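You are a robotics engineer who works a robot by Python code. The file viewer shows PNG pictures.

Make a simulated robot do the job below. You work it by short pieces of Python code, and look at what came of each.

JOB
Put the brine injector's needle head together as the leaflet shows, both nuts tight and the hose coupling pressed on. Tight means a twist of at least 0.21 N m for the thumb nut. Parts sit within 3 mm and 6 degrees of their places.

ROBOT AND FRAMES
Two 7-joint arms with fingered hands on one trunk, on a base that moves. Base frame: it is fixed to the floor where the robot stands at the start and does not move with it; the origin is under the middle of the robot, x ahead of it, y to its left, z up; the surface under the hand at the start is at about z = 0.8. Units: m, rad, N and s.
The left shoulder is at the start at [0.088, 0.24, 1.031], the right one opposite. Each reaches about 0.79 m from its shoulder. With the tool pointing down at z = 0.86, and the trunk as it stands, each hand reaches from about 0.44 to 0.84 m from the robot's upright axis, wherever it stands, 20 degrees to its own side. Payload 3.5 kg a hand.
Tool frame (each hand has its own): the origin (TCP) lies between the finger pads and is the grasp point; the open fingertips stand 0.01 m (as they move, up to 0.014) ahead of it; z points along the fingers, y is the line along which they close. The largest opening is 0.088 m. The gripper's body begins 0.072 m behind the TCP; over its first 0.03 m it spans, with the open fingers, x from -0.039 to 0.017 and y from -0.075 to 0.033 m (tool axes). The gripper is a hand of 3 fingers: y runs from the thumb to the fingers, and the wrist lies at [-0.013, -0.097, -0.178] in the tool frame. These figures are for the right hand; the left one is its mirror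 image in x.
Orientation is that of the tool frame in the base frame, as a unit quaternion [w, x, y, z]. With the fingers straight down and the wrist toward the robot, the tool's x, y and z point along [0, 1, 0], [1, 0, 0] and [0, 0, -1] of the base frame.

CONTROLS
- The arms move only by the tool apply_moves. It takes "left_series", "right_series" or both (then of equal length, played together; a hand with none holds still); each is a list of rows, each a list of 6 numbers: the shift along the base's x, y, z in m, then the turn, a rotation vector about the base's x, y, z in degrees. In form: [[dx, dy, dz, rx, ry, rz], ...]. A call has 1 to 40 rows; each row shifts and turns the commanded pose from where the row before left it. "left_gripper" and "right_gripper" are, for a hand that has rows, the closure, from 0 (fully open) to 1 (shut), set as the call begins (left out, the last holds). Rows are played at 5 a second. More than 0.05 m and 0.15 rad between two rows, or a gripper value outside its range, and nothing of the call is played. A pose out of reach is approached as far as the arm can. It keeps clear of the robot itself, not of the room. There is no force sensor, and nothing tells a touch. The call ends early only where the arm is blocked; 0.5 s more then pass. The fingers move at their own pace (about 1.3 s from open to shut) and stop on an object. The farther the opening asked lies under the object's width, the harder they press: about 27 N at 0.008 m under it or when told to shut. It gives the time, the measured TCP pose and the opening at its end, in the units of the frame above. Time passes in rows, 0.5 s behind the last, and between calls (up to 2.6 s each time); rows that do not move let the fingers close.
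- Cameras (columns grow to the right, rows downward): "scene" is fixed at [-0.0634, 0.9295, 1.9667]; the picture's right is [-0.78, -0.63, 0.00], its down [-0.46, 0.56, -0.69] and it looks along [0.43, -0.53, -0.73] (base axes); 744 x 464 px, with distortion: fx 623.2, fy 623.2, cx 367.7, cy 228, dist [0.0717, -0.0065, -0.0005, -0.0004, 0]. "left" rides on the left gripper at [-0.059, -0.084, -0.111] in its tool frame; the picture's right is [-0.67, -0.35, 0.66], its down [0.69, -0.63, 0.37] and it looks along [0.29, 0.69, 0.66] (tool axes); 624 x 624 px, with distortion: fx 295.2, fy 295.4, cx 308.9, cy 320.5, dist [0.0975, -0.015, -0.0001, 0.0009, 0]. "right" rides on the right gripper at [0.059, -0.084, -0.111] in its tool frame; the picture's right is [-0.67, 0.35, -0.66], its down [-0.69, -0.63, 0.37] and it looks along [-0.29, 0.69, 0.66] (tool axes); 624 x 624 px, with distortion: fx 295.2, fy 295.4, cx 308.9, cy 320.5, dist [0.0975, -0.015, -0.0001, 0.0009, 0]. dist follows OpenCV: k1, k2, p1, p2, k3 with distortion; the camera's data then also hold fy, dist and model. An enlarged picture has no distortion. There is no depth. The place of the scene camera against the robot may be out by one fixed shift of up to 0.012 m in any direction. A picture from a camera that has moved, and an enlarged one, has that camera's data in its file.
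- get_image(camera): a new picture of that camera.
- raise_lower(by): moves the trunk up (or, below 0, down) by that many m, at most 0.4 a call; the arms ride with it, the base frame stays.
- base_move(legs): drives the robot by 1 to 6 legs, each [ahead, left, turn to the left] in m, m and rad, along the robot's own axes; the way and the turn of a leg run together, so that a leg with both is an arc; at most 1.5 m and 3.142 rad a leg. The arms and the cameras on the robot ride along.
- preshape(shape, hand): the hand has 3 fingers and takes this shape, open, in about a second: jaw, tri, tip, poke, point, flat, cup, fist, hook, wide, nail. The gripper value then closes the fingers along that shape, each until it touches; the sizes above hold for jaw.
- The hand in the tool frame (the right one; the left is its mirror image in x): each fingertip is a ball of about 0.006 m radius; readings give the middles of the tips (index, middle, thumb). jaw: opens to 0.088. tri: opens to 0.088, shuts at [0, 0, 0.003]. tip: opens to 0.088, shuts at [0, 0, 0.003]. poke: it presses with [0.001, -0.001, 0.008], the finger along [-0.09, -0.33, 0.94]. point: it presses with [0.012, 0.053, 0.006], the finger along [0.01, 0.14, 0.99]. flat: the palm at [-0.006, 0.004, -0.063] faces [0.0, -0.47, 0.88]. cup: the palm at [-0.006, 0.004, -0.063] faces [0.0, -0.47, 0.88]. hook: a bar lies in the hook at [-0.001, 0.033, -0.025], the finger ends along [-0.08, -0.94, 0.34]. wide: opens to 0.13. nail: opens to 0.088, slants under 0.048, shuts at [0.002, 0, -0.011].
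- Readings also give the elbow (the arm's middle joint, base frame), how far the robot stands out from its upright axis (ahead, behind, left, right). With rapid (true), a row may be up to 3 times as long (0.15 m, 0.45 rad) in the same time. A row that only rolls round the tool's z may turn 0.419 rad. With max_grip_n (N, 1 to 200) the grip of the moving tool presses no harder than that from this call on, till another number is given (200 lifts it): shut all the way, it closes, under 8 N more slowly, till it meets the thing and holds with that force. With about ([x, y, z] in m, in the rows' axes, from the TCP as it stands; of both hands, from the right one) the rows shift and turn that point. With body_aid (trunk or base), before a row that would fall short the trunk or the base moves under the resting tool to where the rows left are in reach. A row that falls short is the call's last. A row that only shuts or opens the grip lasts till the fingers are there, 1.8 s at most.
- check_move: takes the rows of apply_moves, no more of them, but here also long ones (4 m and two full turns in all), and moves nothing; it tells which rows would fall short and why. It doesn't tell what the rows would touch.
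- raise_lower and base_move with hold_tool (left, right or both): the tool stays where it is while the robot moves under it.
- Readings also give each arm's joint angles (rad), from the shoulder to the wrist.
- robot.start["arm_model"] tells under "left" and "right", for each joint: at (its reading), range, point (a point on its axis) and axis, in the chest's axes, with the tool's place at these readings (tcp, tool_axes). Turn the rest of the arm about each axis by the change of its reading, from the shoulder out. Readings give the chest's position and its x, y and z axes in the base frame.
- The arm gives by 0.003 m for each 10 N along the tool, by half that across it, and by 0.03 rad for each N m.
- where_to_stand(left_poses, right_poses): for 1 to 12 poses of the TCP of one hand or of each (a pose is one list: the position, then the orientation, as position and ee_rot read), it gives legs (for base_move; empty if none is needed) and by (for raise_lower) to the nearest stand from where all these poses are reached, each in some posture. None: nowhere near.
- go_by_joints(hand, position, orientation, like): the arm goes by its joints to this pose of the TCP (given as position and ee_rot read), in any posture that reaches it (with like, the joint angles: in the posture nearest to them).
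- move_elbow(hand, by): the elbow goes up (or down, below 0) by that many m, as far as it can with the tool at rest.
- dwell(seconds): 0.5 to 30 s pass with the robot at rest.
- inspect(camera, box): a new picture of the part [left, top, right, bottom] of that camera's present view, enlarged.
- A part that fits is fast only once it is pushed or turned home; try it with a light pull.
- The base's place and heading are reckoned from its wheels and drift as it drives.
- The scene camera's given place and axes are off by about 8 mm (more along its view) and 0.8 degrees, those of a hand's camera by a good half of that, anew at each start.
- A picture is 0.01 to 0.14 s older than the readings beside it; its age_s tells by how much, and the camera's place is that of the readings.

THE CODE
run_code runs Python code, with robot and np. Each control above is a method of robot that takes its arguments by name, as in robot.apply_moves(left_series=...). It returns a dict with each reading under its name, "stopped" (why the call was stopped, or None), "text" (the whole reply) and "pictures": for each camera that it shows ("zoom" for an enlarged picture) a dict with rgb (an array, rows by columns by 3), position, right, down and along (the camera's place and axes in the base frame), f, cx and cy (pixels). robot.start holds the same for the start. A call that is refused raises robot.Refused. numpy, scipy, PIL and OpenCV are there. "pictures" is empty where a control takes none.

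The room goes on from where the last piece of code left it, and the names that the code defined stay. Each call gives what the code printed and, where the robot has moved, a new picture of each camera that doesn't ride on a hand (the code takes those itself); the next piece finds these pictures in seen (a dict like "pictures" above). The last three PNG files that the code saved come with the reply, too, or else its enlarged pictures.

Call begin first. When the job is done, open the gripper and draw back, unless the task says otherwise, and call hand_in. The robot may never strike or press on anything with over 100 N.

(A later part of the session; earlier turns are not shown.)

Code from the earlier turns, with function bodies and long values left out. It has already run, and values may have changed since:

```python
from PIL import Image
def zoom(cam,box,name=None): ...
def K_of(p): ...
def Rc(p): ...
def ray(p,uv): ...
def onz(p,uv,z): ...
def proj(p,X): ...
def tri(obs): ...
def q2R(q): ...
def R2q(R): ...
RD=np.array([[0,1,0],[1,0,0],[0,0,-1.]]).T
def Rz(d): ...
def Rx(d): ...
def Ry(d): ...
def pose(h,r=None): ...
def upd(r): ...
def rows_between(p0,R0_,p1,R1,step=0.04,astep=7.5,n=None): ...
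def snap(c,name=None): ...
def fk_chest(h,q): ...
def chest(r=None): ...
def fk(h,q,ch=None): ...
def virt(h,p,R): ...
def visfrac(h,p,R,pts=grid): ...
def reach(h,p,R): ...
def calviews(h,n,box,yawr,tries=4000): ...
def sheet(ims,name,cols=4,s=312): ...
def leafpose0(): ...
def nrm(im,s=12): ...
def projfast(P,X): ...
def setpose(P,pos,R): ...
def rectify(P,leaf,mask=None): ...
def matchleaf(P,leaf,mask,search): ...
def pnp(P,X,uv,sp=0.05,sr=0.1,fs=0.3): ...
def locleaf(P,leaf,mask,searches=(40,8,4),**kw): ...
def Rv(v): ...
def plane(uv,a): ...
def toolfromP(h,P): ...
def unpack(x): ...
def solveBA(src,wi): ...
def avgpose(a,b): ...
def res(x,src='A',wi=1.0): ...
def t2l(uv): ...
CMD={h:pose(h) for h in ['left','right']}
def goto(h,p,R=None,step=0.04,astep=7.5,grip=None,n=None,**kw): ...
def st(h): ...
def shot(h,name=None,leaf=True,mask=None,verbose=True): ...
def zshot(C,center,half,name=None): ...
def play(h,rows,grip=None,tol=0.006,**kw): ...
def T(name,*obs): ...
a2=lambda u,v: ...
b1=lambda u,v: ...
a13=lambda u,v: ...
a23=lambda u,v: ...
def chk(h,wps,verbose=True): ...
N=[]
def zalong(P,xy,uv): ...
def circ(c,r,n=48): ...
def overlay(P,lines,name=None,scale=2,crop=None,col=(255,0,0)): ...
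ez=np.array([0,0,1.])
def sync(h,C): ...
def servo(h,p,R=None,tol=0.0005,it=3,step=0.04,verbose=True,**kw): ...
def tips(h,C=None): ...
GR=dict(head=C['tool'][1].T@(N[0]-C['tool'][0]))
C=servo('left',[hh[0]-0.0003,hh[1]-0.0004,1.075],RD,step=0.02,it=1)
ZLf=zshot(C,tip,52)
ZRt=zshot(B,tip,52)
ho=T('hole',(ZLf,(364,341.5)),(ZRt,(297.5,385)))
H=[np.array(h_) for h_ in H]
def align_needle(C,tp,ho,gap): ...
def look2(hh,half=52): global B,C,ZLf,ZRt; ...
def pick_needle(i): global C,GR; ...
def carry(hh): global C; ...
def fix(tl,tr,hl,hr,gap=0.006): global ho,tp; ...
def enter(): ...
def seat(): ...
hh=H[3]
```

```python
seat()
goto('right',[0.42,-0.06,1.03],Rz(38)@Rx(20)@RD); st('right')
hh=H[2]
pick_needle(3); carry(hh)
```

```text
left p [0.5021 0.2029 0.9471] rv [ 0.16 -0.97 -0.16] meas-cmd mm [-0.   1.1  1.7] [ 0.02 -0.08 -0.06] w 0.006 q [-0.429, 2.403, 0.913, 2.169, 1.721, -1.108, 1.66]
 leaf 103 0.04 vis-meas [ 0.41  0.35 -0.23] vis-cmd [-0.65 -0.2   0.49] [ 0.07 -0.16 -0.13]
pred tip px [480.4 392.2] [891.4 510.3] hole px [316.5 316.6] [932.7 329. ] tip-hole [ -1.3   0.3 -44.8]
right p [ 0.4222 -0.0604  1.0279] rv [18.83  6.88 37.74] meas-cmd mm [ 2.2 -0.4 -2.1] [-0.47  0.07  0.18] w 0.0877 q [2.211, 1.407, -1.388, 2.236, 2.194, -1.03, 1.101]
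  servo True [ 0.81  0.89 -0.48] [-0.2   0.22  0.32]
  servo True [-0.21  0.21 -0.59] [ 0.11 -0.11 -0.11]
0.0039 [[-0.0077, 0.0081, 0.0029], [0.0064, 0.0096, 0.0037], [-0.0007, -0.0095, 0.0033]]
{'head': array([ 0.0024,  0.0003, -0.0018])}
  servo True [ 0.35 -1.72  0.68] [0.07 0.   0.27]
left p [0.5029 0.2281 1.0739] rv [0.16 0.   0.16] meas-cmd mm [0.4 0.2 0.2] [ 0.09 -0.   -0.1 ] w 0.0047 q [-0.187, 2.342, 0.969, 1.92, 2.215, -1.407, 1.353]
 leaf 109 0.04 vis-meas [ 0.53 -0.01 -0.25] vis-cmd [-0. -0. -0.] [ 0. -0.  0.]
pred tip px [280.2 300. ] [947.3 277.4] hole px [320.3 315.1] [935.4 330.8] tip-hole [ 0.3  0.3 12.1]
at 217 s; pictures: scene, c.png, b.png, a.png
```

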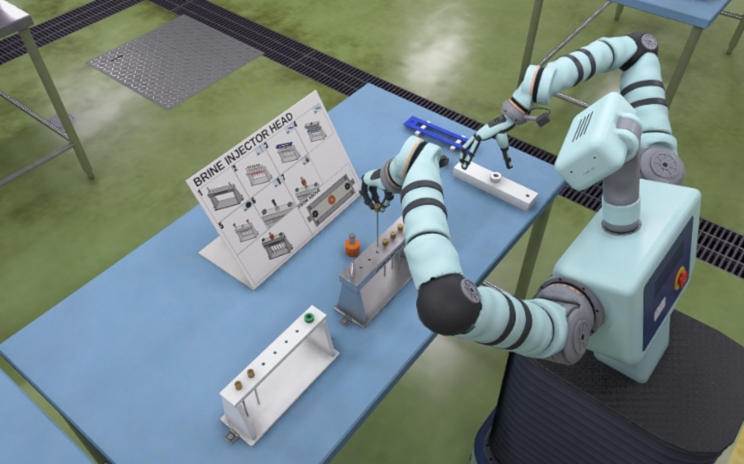

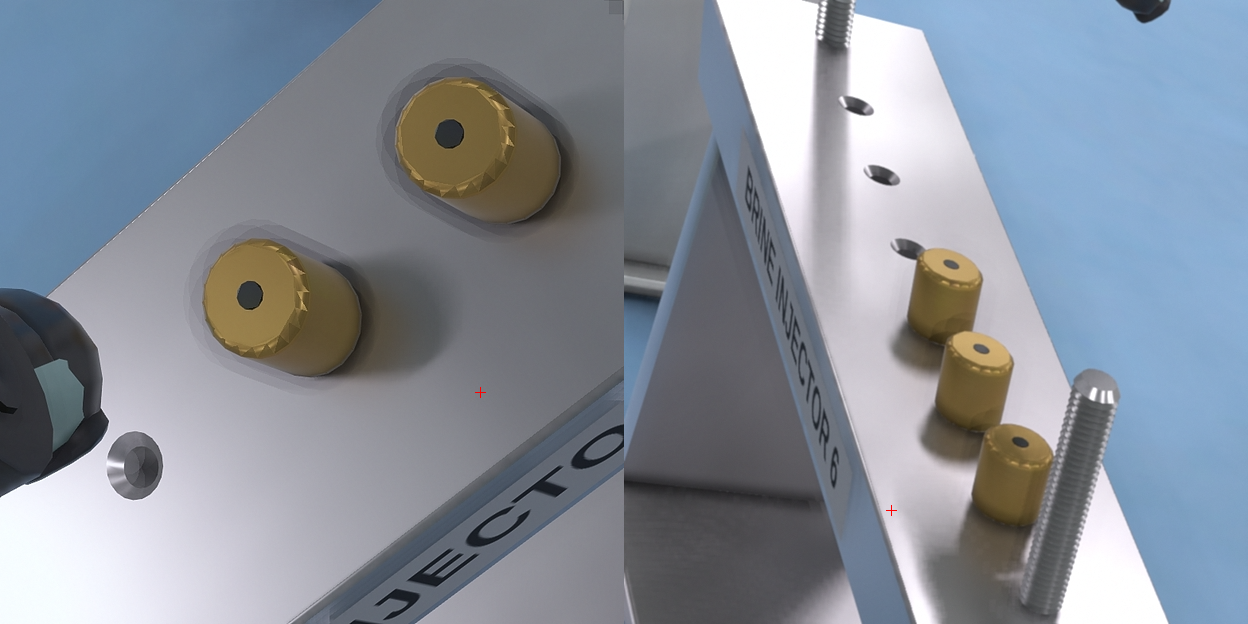

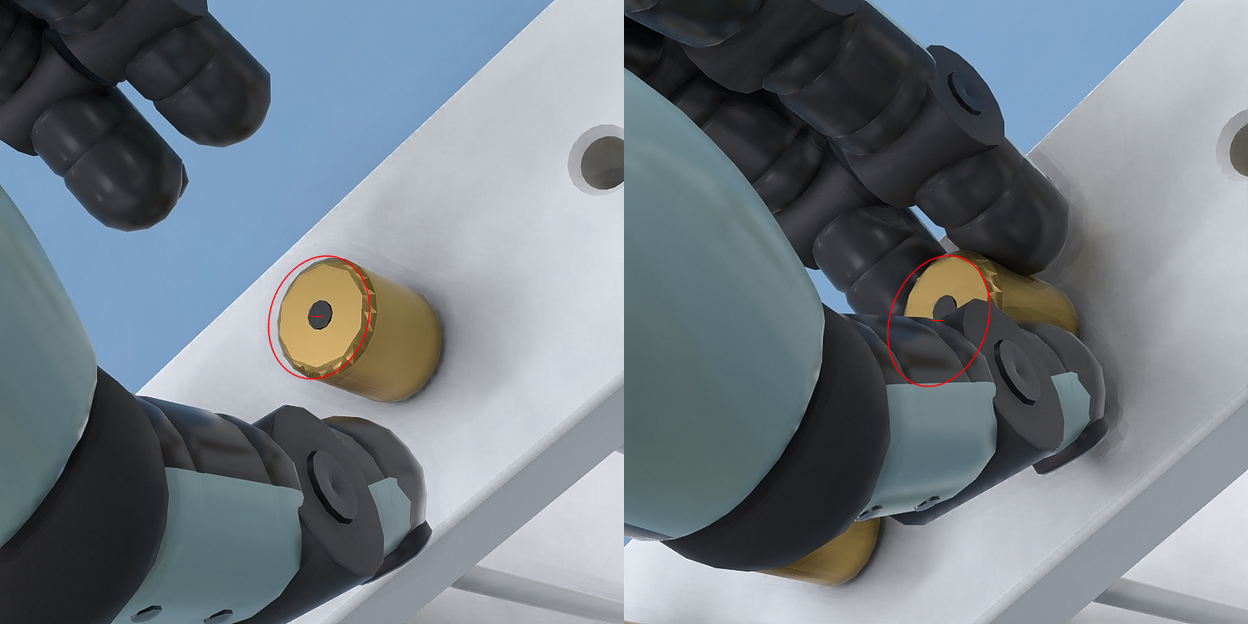

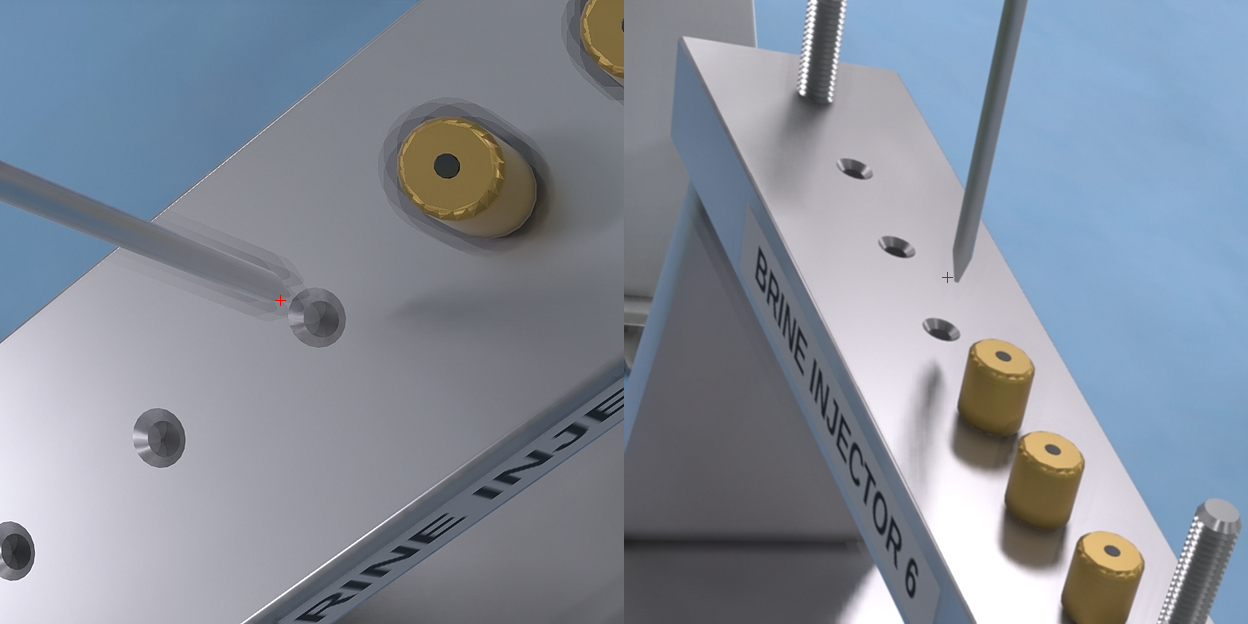

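```python
GR['head']=np.array([0.001,0.001,-0.0015])
fix((291,299),(957,281),(317,317.5),(941,329))
Image.open('a.png').save('b.png')
enter()
```

```text
tip [0.5031 0.2288 0.9453] [1.08 1.08]
hole [0.5031 0.2304 0.9332] [0.66 0.66]
len 0.12982855741108415 hole err [0.584  0.3702 0.2356]
lean [ 0.04 -0.18  0.  ] move [-0.5  1.5 -6.2]
 leaf 109 0.05 vis-meas [ 0.39 -0.06  0.2 ] vis-cmd [ 0.63  0.53 -0.96] [-0.03  0.19  0.01]
pred tip px [292.6 308.3] [942.2 306. ] hole px [317.3 316.2] [935.2 330.8] tip-hole [0.8 0.8 5.3]
left p [0.5012 0.2295 1.0422] rv [0.16 0.   0.32] meas-cmd mm [-1.3 -0.   0.7] [ 0.08 -0.02  0.05] w 0.0044 q [-0.216, 2.321, 0.932, 1.998, 2.115, -1.328, 1.389]
 leaf 108 0.04 vis-meas [-0.31 -0.13 -0.87] vis-cmd [-0.66  0.27  0.2 ] [-0.02 -0.07 -0.03]
pred tip px [352.2 331.4] [924.3 356.4] hole px [320.6 316.6] [933.1 315.3] tip-hole [  0.1   0.6 -19.5]
at 220 s; pictures: scene, b.png, a.png
```

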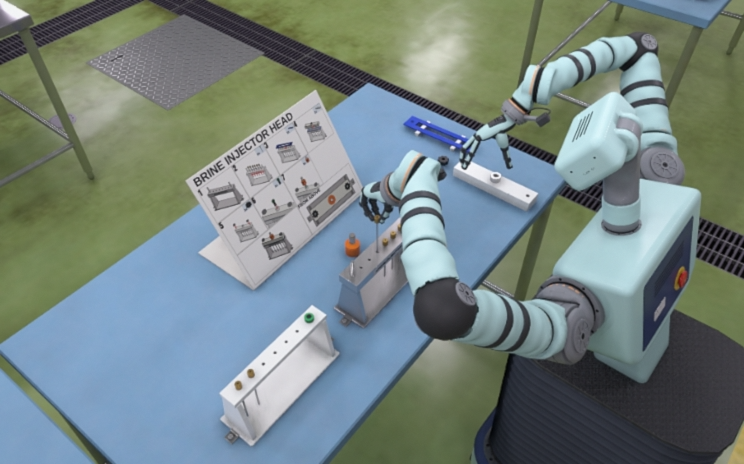

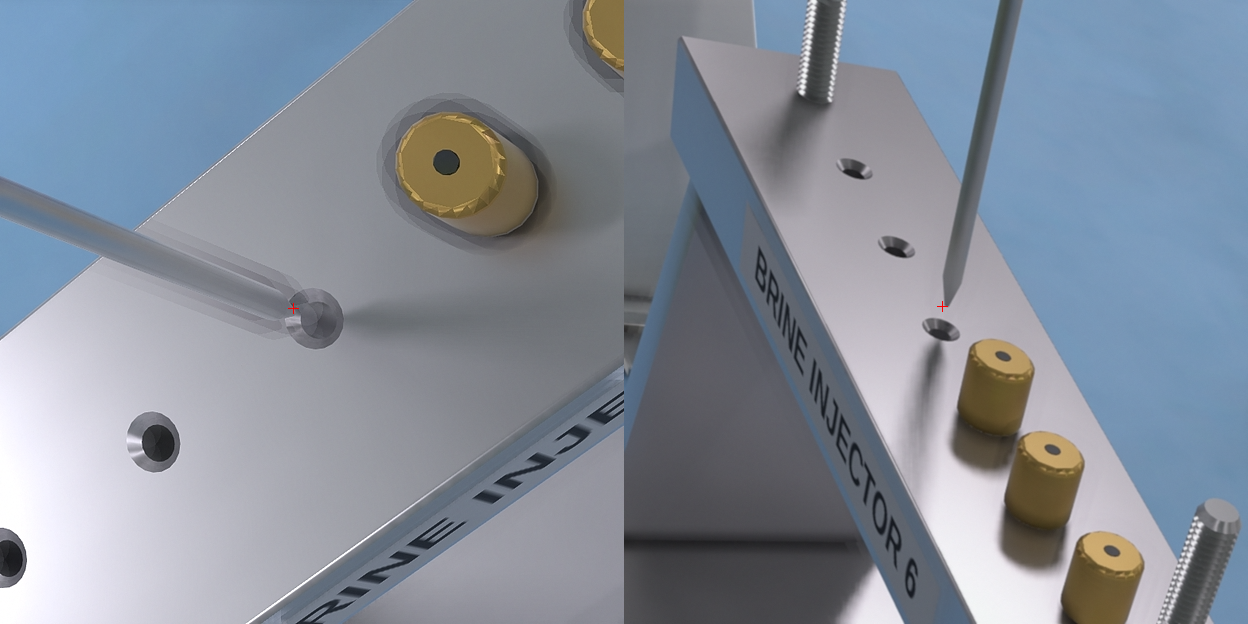

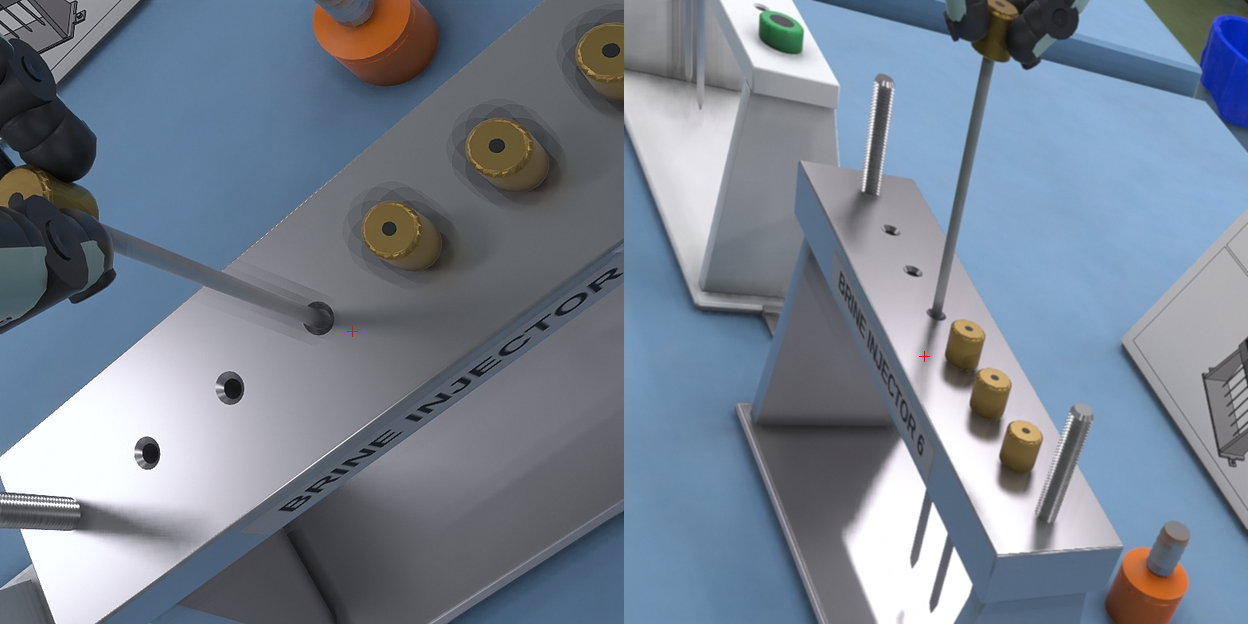

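```python
seat()
from scipy import ndimage as ndi
def darkdot(Z,X,rad=40):
    u=proj(Z,X); g=Z['rgb'].astype(float); m=(g[...,0]<85)&(np.abs(g[...,0]-g[...,2])<25)
    lab,k=ndi.label(m); best=None
    for i in range(1,k+1):
        ys,xs=np.nonzero(lab==i)
        if 150<len(xs)<1500:
            c=np.array([xs.mean(),ys.mean()]); d=np.linalg.norm(c-u)
            if d<rad and (best is None or d<best[0]): best=(d,c)
    return best[1]
def pick_needle(i):
    global C,GR
    n=N[i]
    p=CMD['left'][0]
    goto('left',[p[0],p[1],1.03],RD,grip=0.62)
    goto('left',[n[0],n[1],1.03],RD)
    C=servo('left',[n[0]-0.0003,n[1]-0.0003,0.958],RD,it=1,step=0.025)
    Z=zshot(C,n,60); n2=onz(Z,darkdot(Z,n),n[2]); print('dot-n',(n2-n)*1000); n=n2
    a=overlay(Z,[circ(n,0.0065),n],scale=1)
    goto('left',[n[0]-0.0003,n[1]-0.0003,0.9397],RD,step=0.01)
    r=play('left',[[0]*6]*2,1.0,max_grip_n=10); print(r['left_width'],r['left_fingertips'])
    C=shot('left')
    GR=dict(head=np.array([0.0005,0.0008,-0.0015]))
    Z=zshot(C,n,60); b=overlay(Z,[circ(n,0.0065),n],scale=1)
    Image.fromarray(np.hstack([a,b])).save('b.png')
    assert 0.003<r['left_width']<0.012
    p=CMD['left'][0]
    goto('left',p+[0,0,0.03],step=0.008)
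    goto('left',p+[0,0,0.135],step=0.015)
    goto('left',[p[0],p[1],1.13],step=0.02)
hh=H[1]
pick_needle(4); carry(hh)
```

```text
left p [0.5014 0.2292 0.9476] rv [0.16 0.   0.16] meas-cmd mm [-0.7 -0.2  2.5] [ 0.1   0.06 -0.08] w 0.0044 q [-0.391, 2.327, 0.857, 2.159, 1.754, -1.105, 1.555]
 leaf 108 0.04 vis-meas [ 0.04 -0.63  0.03] vis-cmd [ 0.25 -0.55 -0.06] [-0.08 -0.04 -0.24]
pred tip px [484.1 376.4] [901.4 513.2] hole px [318.8 316.6] [935.5 330.7] tip-hole [  0.5  -0.6 -46.2]
  servo False [-0.29  0.24  0.88] [-0.05 -0.1   0.11]
dot-n [-0.4042 -0.3264  0.    ]
0.0062 [[-0.0082, 0.0085, 0.0039], [0.0064, 0.0102, 0.0028], [0.0004, -0.0078, 0.0024]]
  servo True [-1.12  0.76 -0.15] [-0.07 -0.12  0.13]
left p [0.5006 0.2579 1.0735] rv [-0.16 -0.16  0.16] meas-cmd mm [-0.2 -0.7  0.6] [-0.1  -0.04  0.03] w 0.005 q [-0.089, 2.276, 0.848, 1.929, 2.22, -1.391, 1.267]
 leaf 119 0.04 vis-meas [-0.24 -0.84 -0.16] vis-cmd [ 0.   -0.01  0.02] [0. 0. 0.]
pred tip px [283.8 309.5] [940.4 282. ] hole px [319.2 315.4] [935.9 333.4] tip-hole [-0.6  0.9 11. ]
at 243 s; pictures: scene, c.png, b.png, a.png
```

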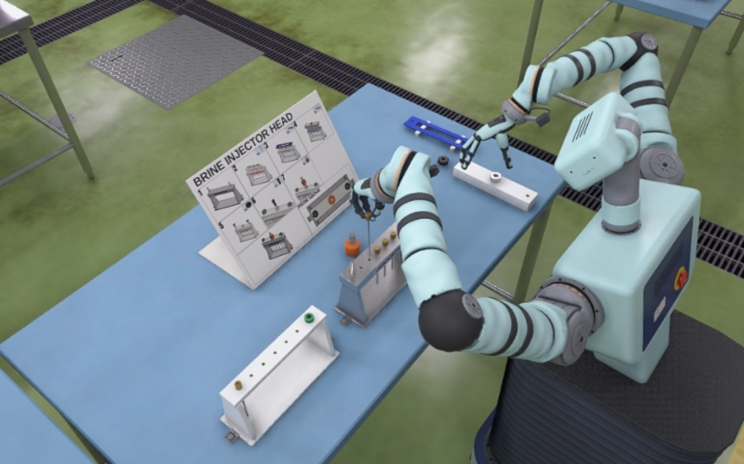

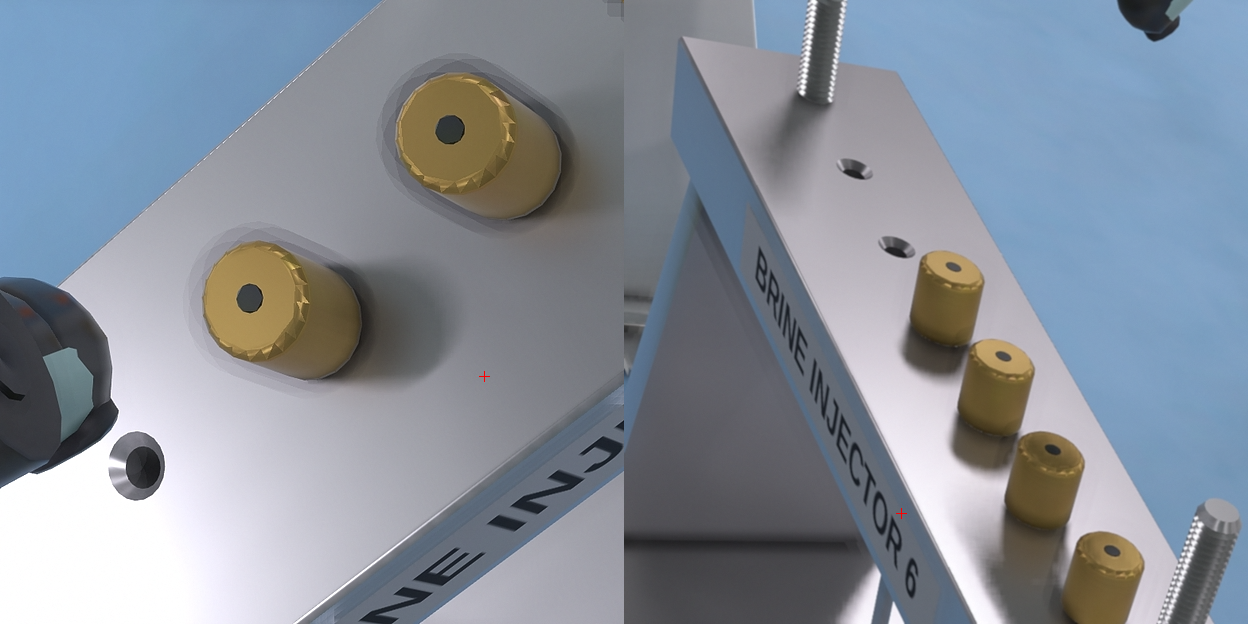

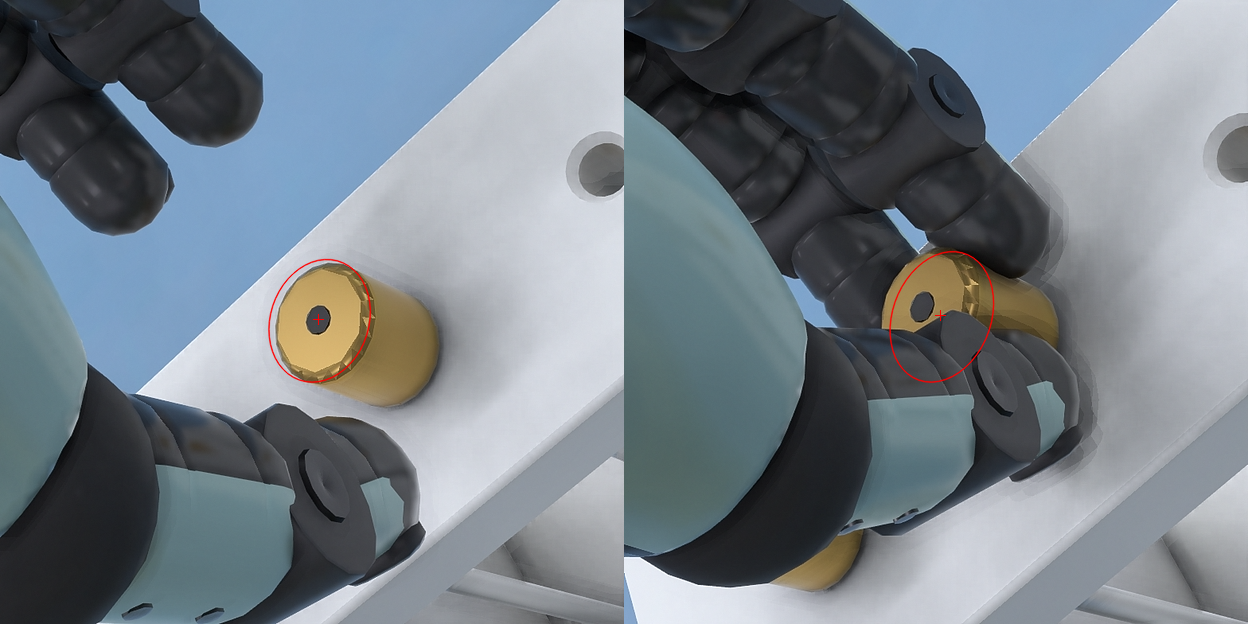

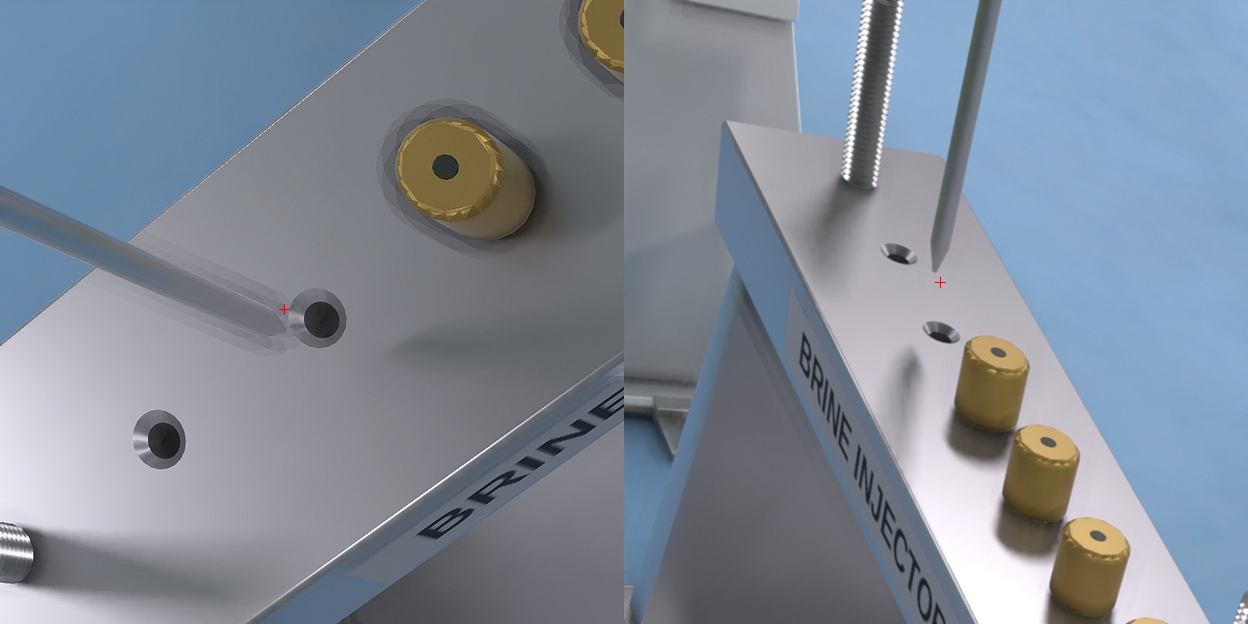

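```python
fix((284,329),(935,272),(317.5,317.5),(941,332))
Image.open('a.png').save('b.png')
enter()
```

```text
tip [0.4999 0.2601 0.9453] [0.67 0.67]
hole [0.5027 0.2584 0.9332] [0.62 0.62]
len 0.12909029193440613 hole err [0.4633 0.1913 0.2434]
lean [-0.46 -0.77  0.  ] move [ 1.1 -0.7 -6.1]
 leaf 118 0.05 vis-meas [ 0.61 -0.09 -0.84] vis-cmd [ 0.38 -0.61 -0.57] [ 0.16 -0.02 -0.05]
pred tip px [299.1 305.8] [939.6 309.4] hole px [320.5 319.5] [931.  333.3] tip-hole [ 0.9 -0.1  5.7]
left p [0.5029 0.257  1.041 ] rv [-0.41 -0.89  0.16] meas-cmd mm [ 1.  -0.6 -0.2] [-0.04  0.02  0.08] w 0.005 q [-0.122, 2.253, 0.815, 2.011, 2.101, -1.295, 1.307]
 leaf 119 0.04 vis-meas [-0.35 -0.63  0.16] vis-cmd [ 0.65 -0.2   0.13] [-0.01 -0.06 -0.02]
pred tip px [349.4 327.1] [930.  358.3] hole px [318.7 317.3] [934.5 316.1] tip-hole [  1.3  -0.  -19.2]
at 246 s; pictures: scene, b.png, a.png
```

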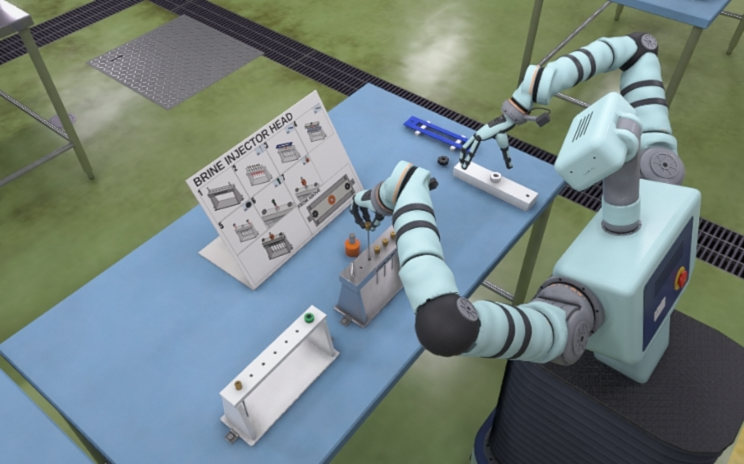

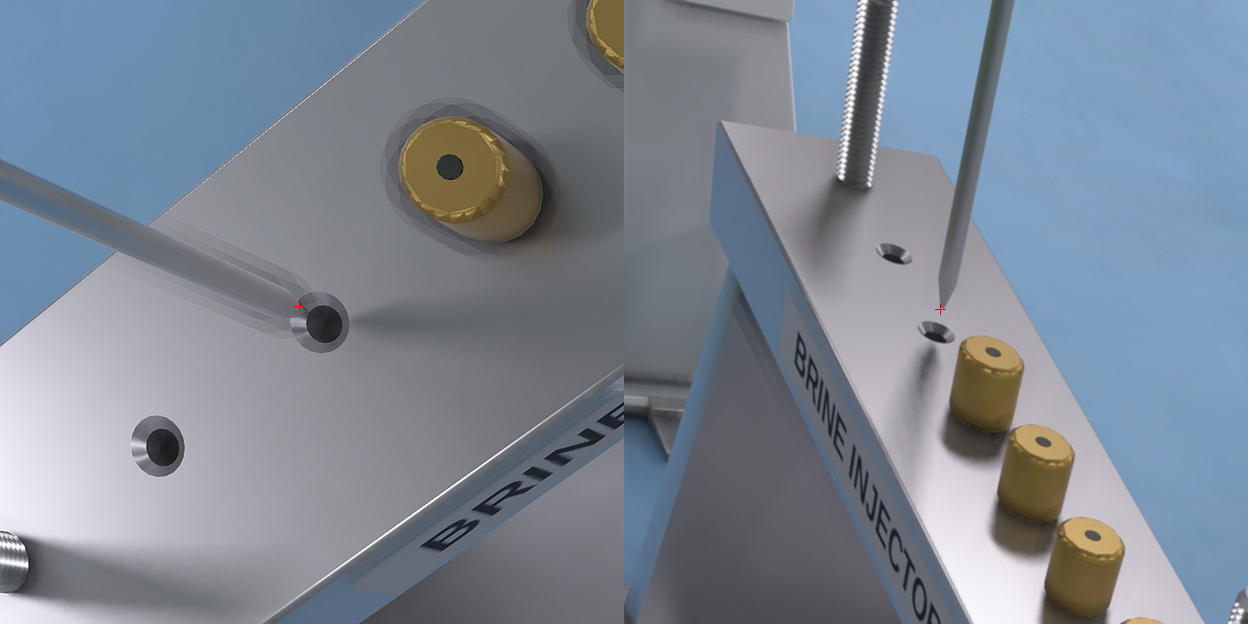

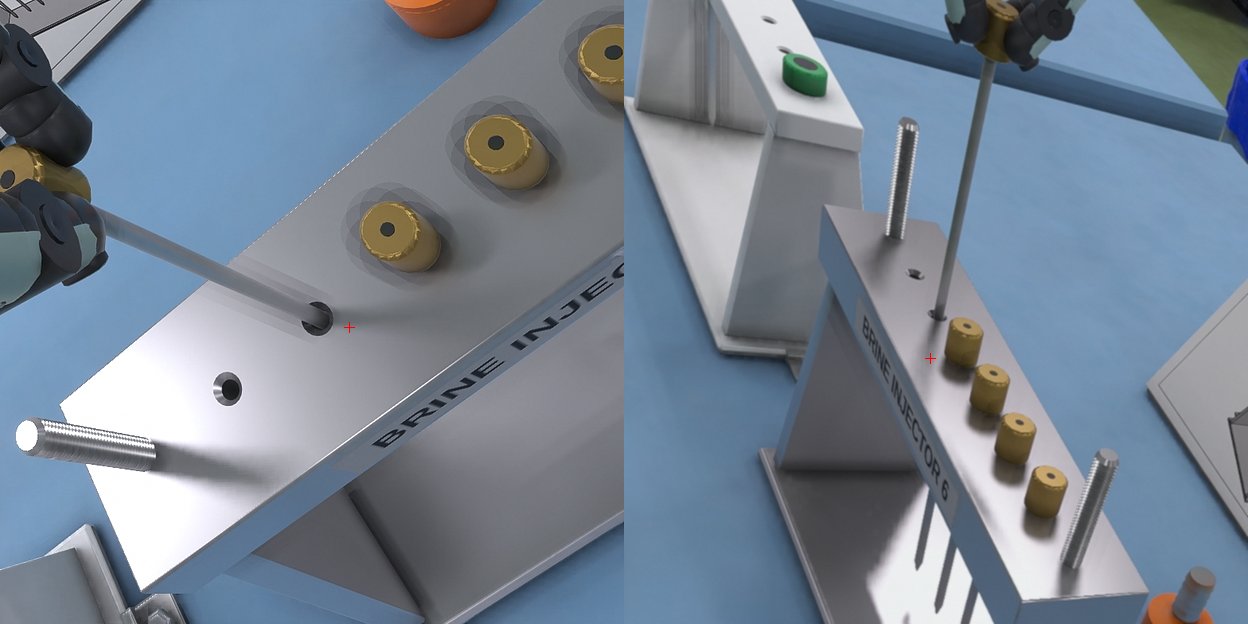

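```python
seat()
hh=H[0]
pick_needle(5); carry(hh)
```

```text
left p [0.5001 0.2582 0.9466] rv [-0.41 -0.89  0.16] meas-cmd mm [-1.8  0.3  1.5] [-0.03  0.08  0.1 ] w 0.0055 q [-0.297, 2.239, 0.735, 2.176, 1.731, -1.065, 1.466]
 leaf 120 0.04 vis-meas [-0.12 -0.11 -0.45] vis-cmd [-0.86  0.71  0.78] [-0.11  0.15  0.09]
pred tip px [478.5 409. ] [890.7 504.4] hole px [320.2 318.2] [936.7 333. ] tip-hole [ -2.7   1.8 -44.6]
  servo False [ 0.72  0.43 -0.36] [-0.03  0.02 -0.25]
dot-n [ 0.2536 -0.4217  0.    ]
0.007 [[-0.0081, 0.0065, 0.0034], [0.0072, 0.0088, 0.0035], [0.0, -0.0117, 0.0019]]
  servo True [-0.49  0.67 -0.32] [0.02 0.09 0.23]
left p [0.4997 0.2866 1.0729] rv [0.   0.   0.24] meas-cmd mm [-1.4  0.   0.2] [-0.02 -0.09  0.02] w 0.0069 q [-0.127, 2.194, 0.892, 1.908, 2.213, -1.452, 1.218]
 leaf 134 0.04 vis-meas [ 0.71 -0.04 -0.09] vis-cmd [-0.   -0.01  0.  ] [ 0. -0.  0.]
pred tip px [282.9 305.6] [939.2 283.1] hole px [319.7 315.3] [932.8 332.8] tip-hole [ 0.   0.8 10.8]
at 269 s; pictures: scene, c.png, b.png, a.png
```

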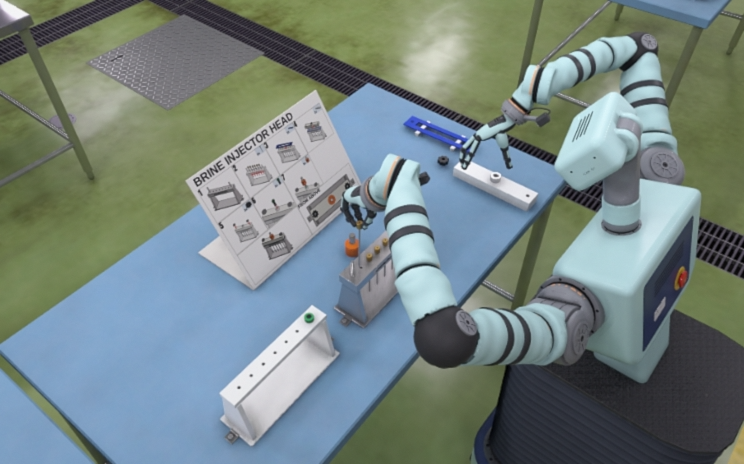

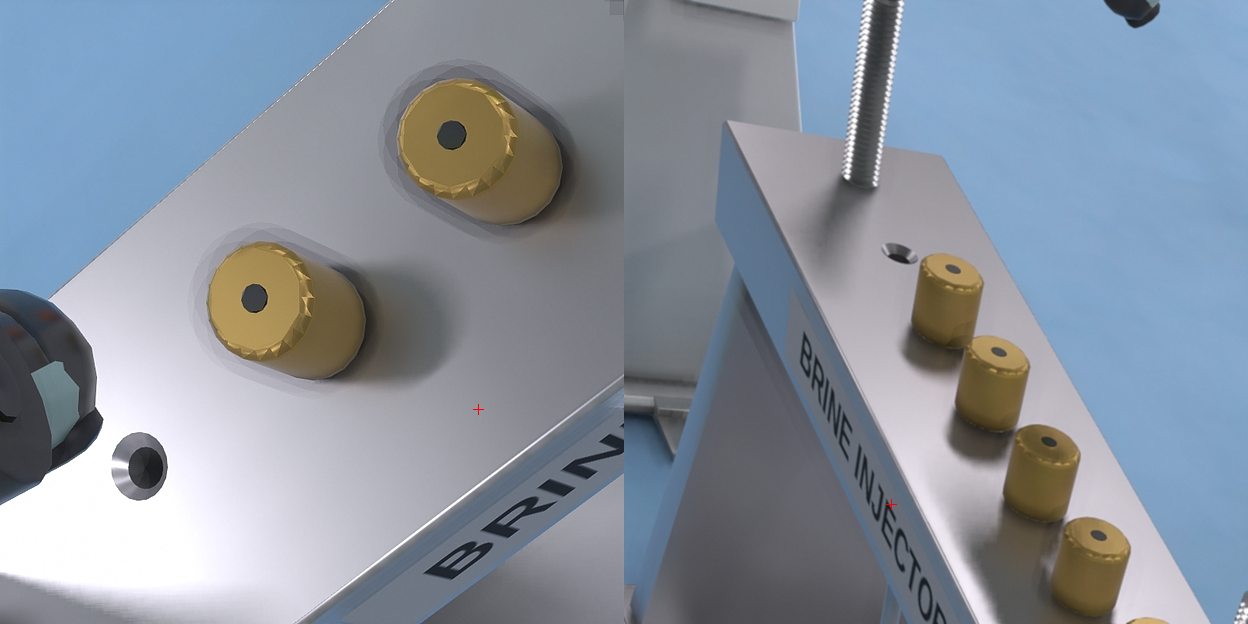

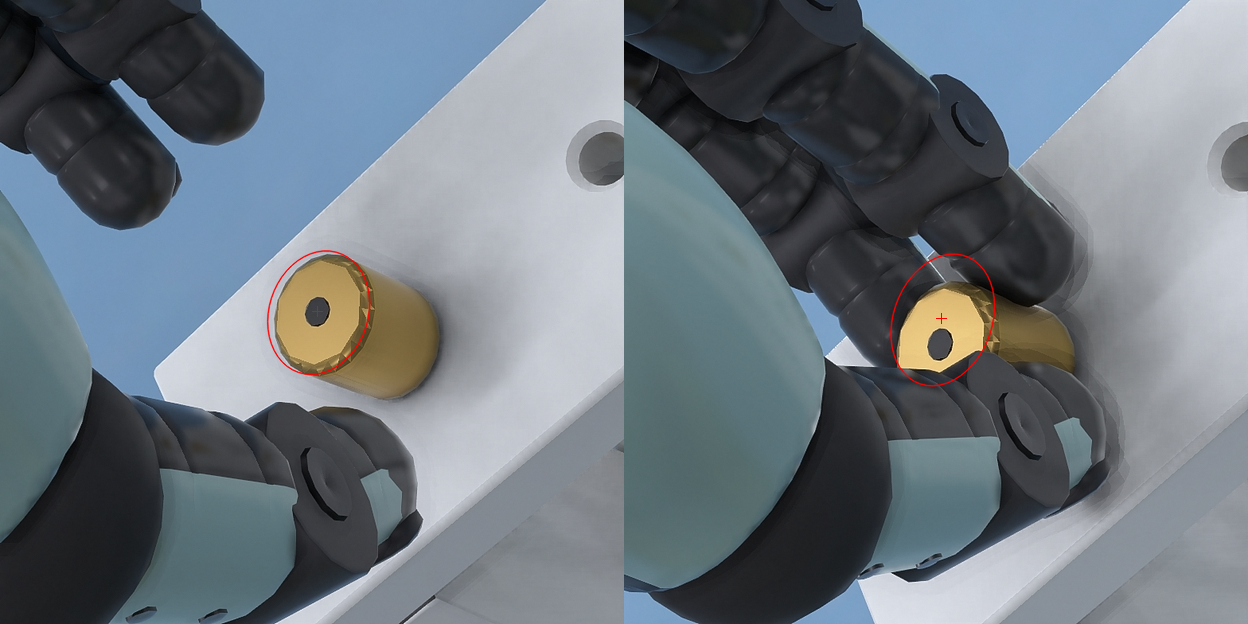

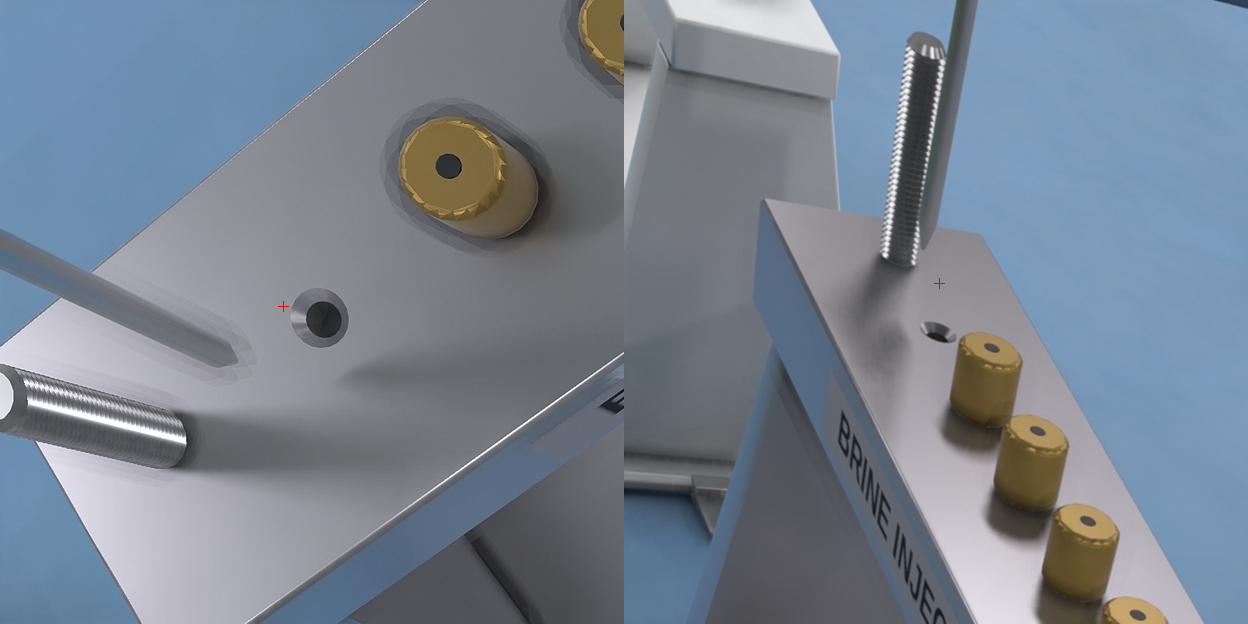

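```python
GR['head']=np.array([0.001,-0.0008,-0.0015])
fix((237,363),(923,249),(320,317.5),(938,331.5))
```

```text
tip [0.4998 0.2958 0.9458] [0.93 0.93]
hole [0.5022 0.2863 0.9334] [0.69 0.69]
len 0.1286970154550007 hole err [ 0.3366 -0.0541  0.3737]
lean [-3.68 -0.2   0.  ] move [ 1.9 -1.4 -6. ]
 leaf 129 0.04 vis-meas [0.11 0.22 0.27] vis-cmd [-0.33 -0.24  0.09] [ 0.28 -0.01  0.  ]
pred tip px [298.1 308.1] [937.8 304. ] hole px [318.6 315.8] [933.6 333.3] tip-hole [0.  0.3 6.5]
at 269 s; pictures: scene, a.png
```

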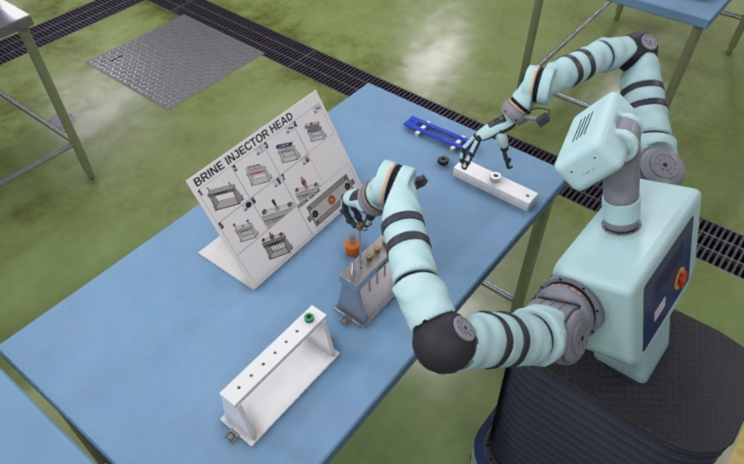

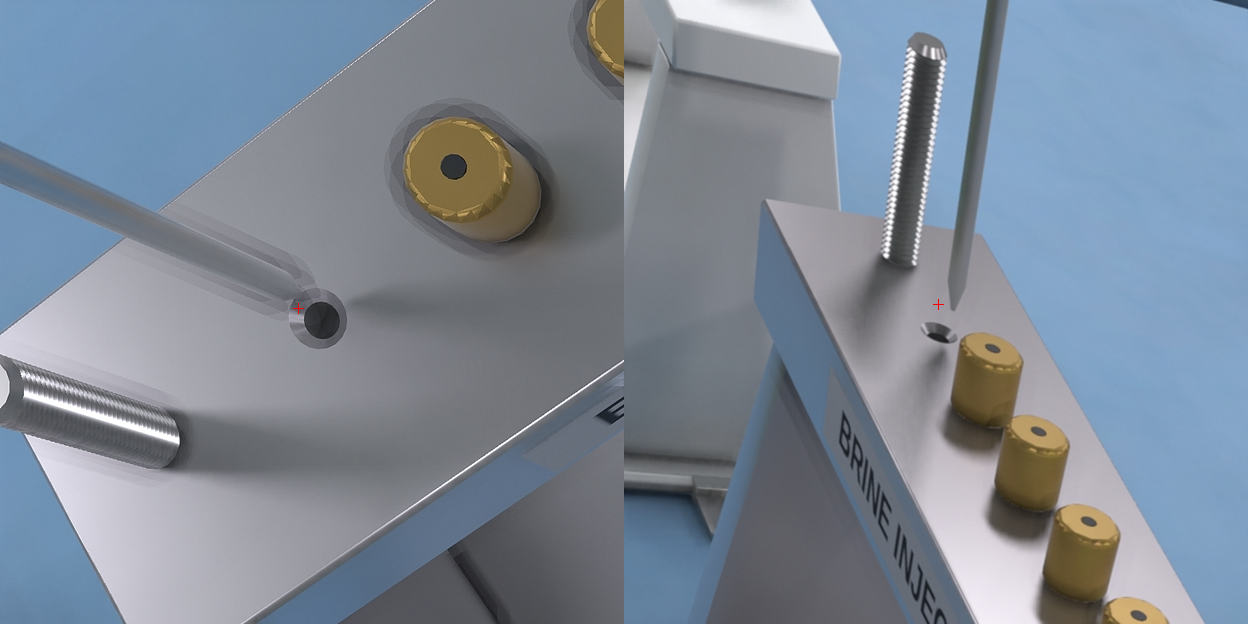

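```python
fix((306,291),(954,310),(318,318),(938.5,332.5),gap=0.005)
```

```text
tip [0.5038 0.2843 0.9399] [0.82 0.82]
hole [0.5023 0.2864 0.9332] [0.63 0.63]
len 0.1283537301104841 hole err [0.4132 0.092  0.1785]
lean [ 0.76  0.85 -0.  ] move [ 0.4  0.4 -1.7]
 leaf 129 0.04 vis-meas [-0.22  0.61 -0.99] vis-cmd [ 0.57 -0.73  0.2 ] [-0.29 -0.31 -0.02]
pred tip px [302.7 296.3] [946.3 313.6] hole px [317.6 320.1] [933.2 332.5] tip-hole [ 1.7 -1.3  5.4]
at 270 s; pictures: scene, a.png
```

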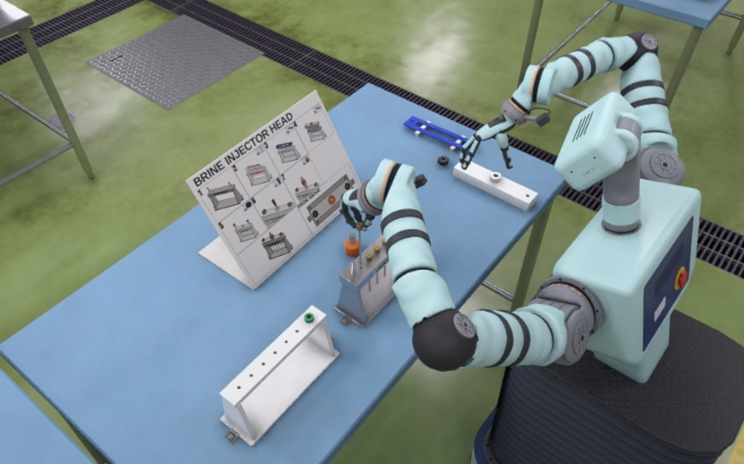

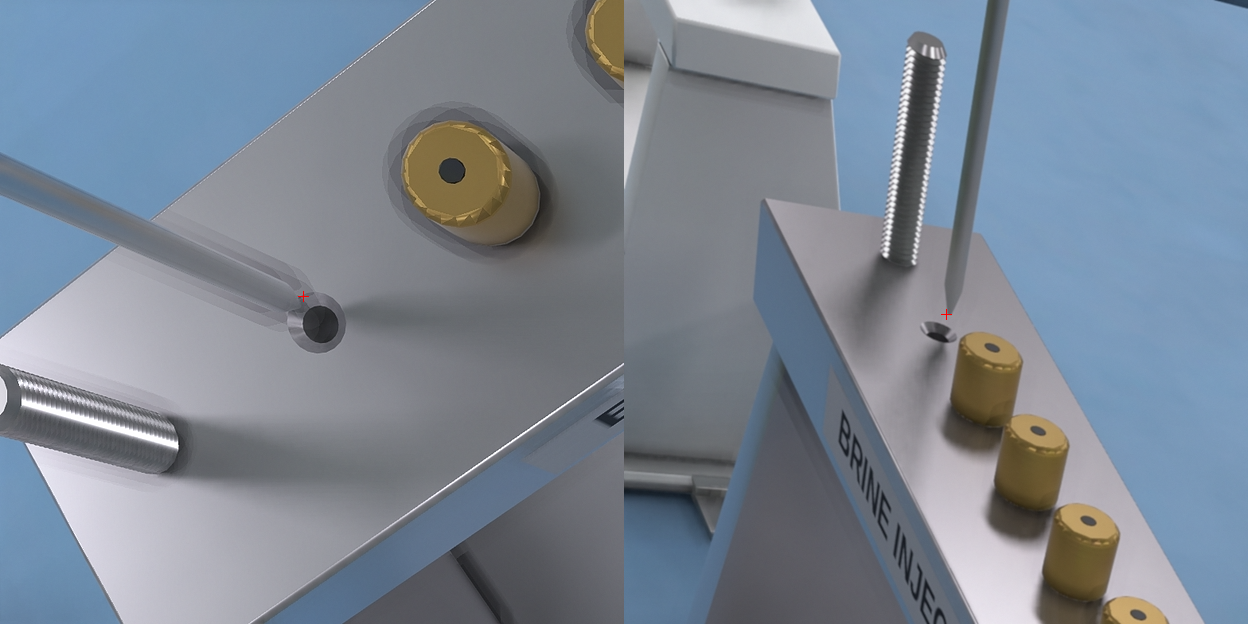

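```python
tp=T('tip',(ZLf,(301,305)),(ZRt,(950-624,314))); ho=T('hole',(ZLf,(316,322)),(ZRt,(938.5-624,331.5)))
GR['tip']=C['tool'][1].T@(tp-C['tool'][0])
sync('left',C); d=ho+0.004*ez-tp; print(d*1000)
goto('left',CMD['left'][0]+d)
look2(hh); Image.open('a.png').save('b.png')
enter()
```

```text
tip [0.5038 0.2858 0.9378] [0.82 0.82]
hole [0.5024 0.2865 0.9332] [0.65 0.65]
[-1.4299  0.6475 -0.6174]
 leaf 133 0.04 vis-meas [ 0.16  0.4  -0.6 ] vis-cmd [ 0.14  0.72 -0.08] [0.17 0.12 0.  ]
pred tip px [297.8 316.6] [936.1 311.8] hole px [319. 319.] [933.3 333. ] tip-hole [0.4 1.3 4.1]
left p [0.5015 0.2859 1.0395] rv [-2.84  0.57  0.16] meas-cmd mm [-1.   1.  -0.1] [-0.1   0.02 -0.06] w 0.0055 q [-0.169, 2.152, 0.855, 1.976, 2.133, -1.34, 1.229]
 leaf 134 0.04 vis-meas [ 0.34 -0.92 -0.34] vis-cmd [-0.66  0.3  -0.67] [-0.05 -0.03 -0.  ]
pred tip px [354.6 336.2] [925.4 362.4] hole px [320.9 319. ] [933.2 315.6] tip-hole [ -0.1   0.4 -21.6]
at 273 s; pictures: scene, b.png, a.png
```

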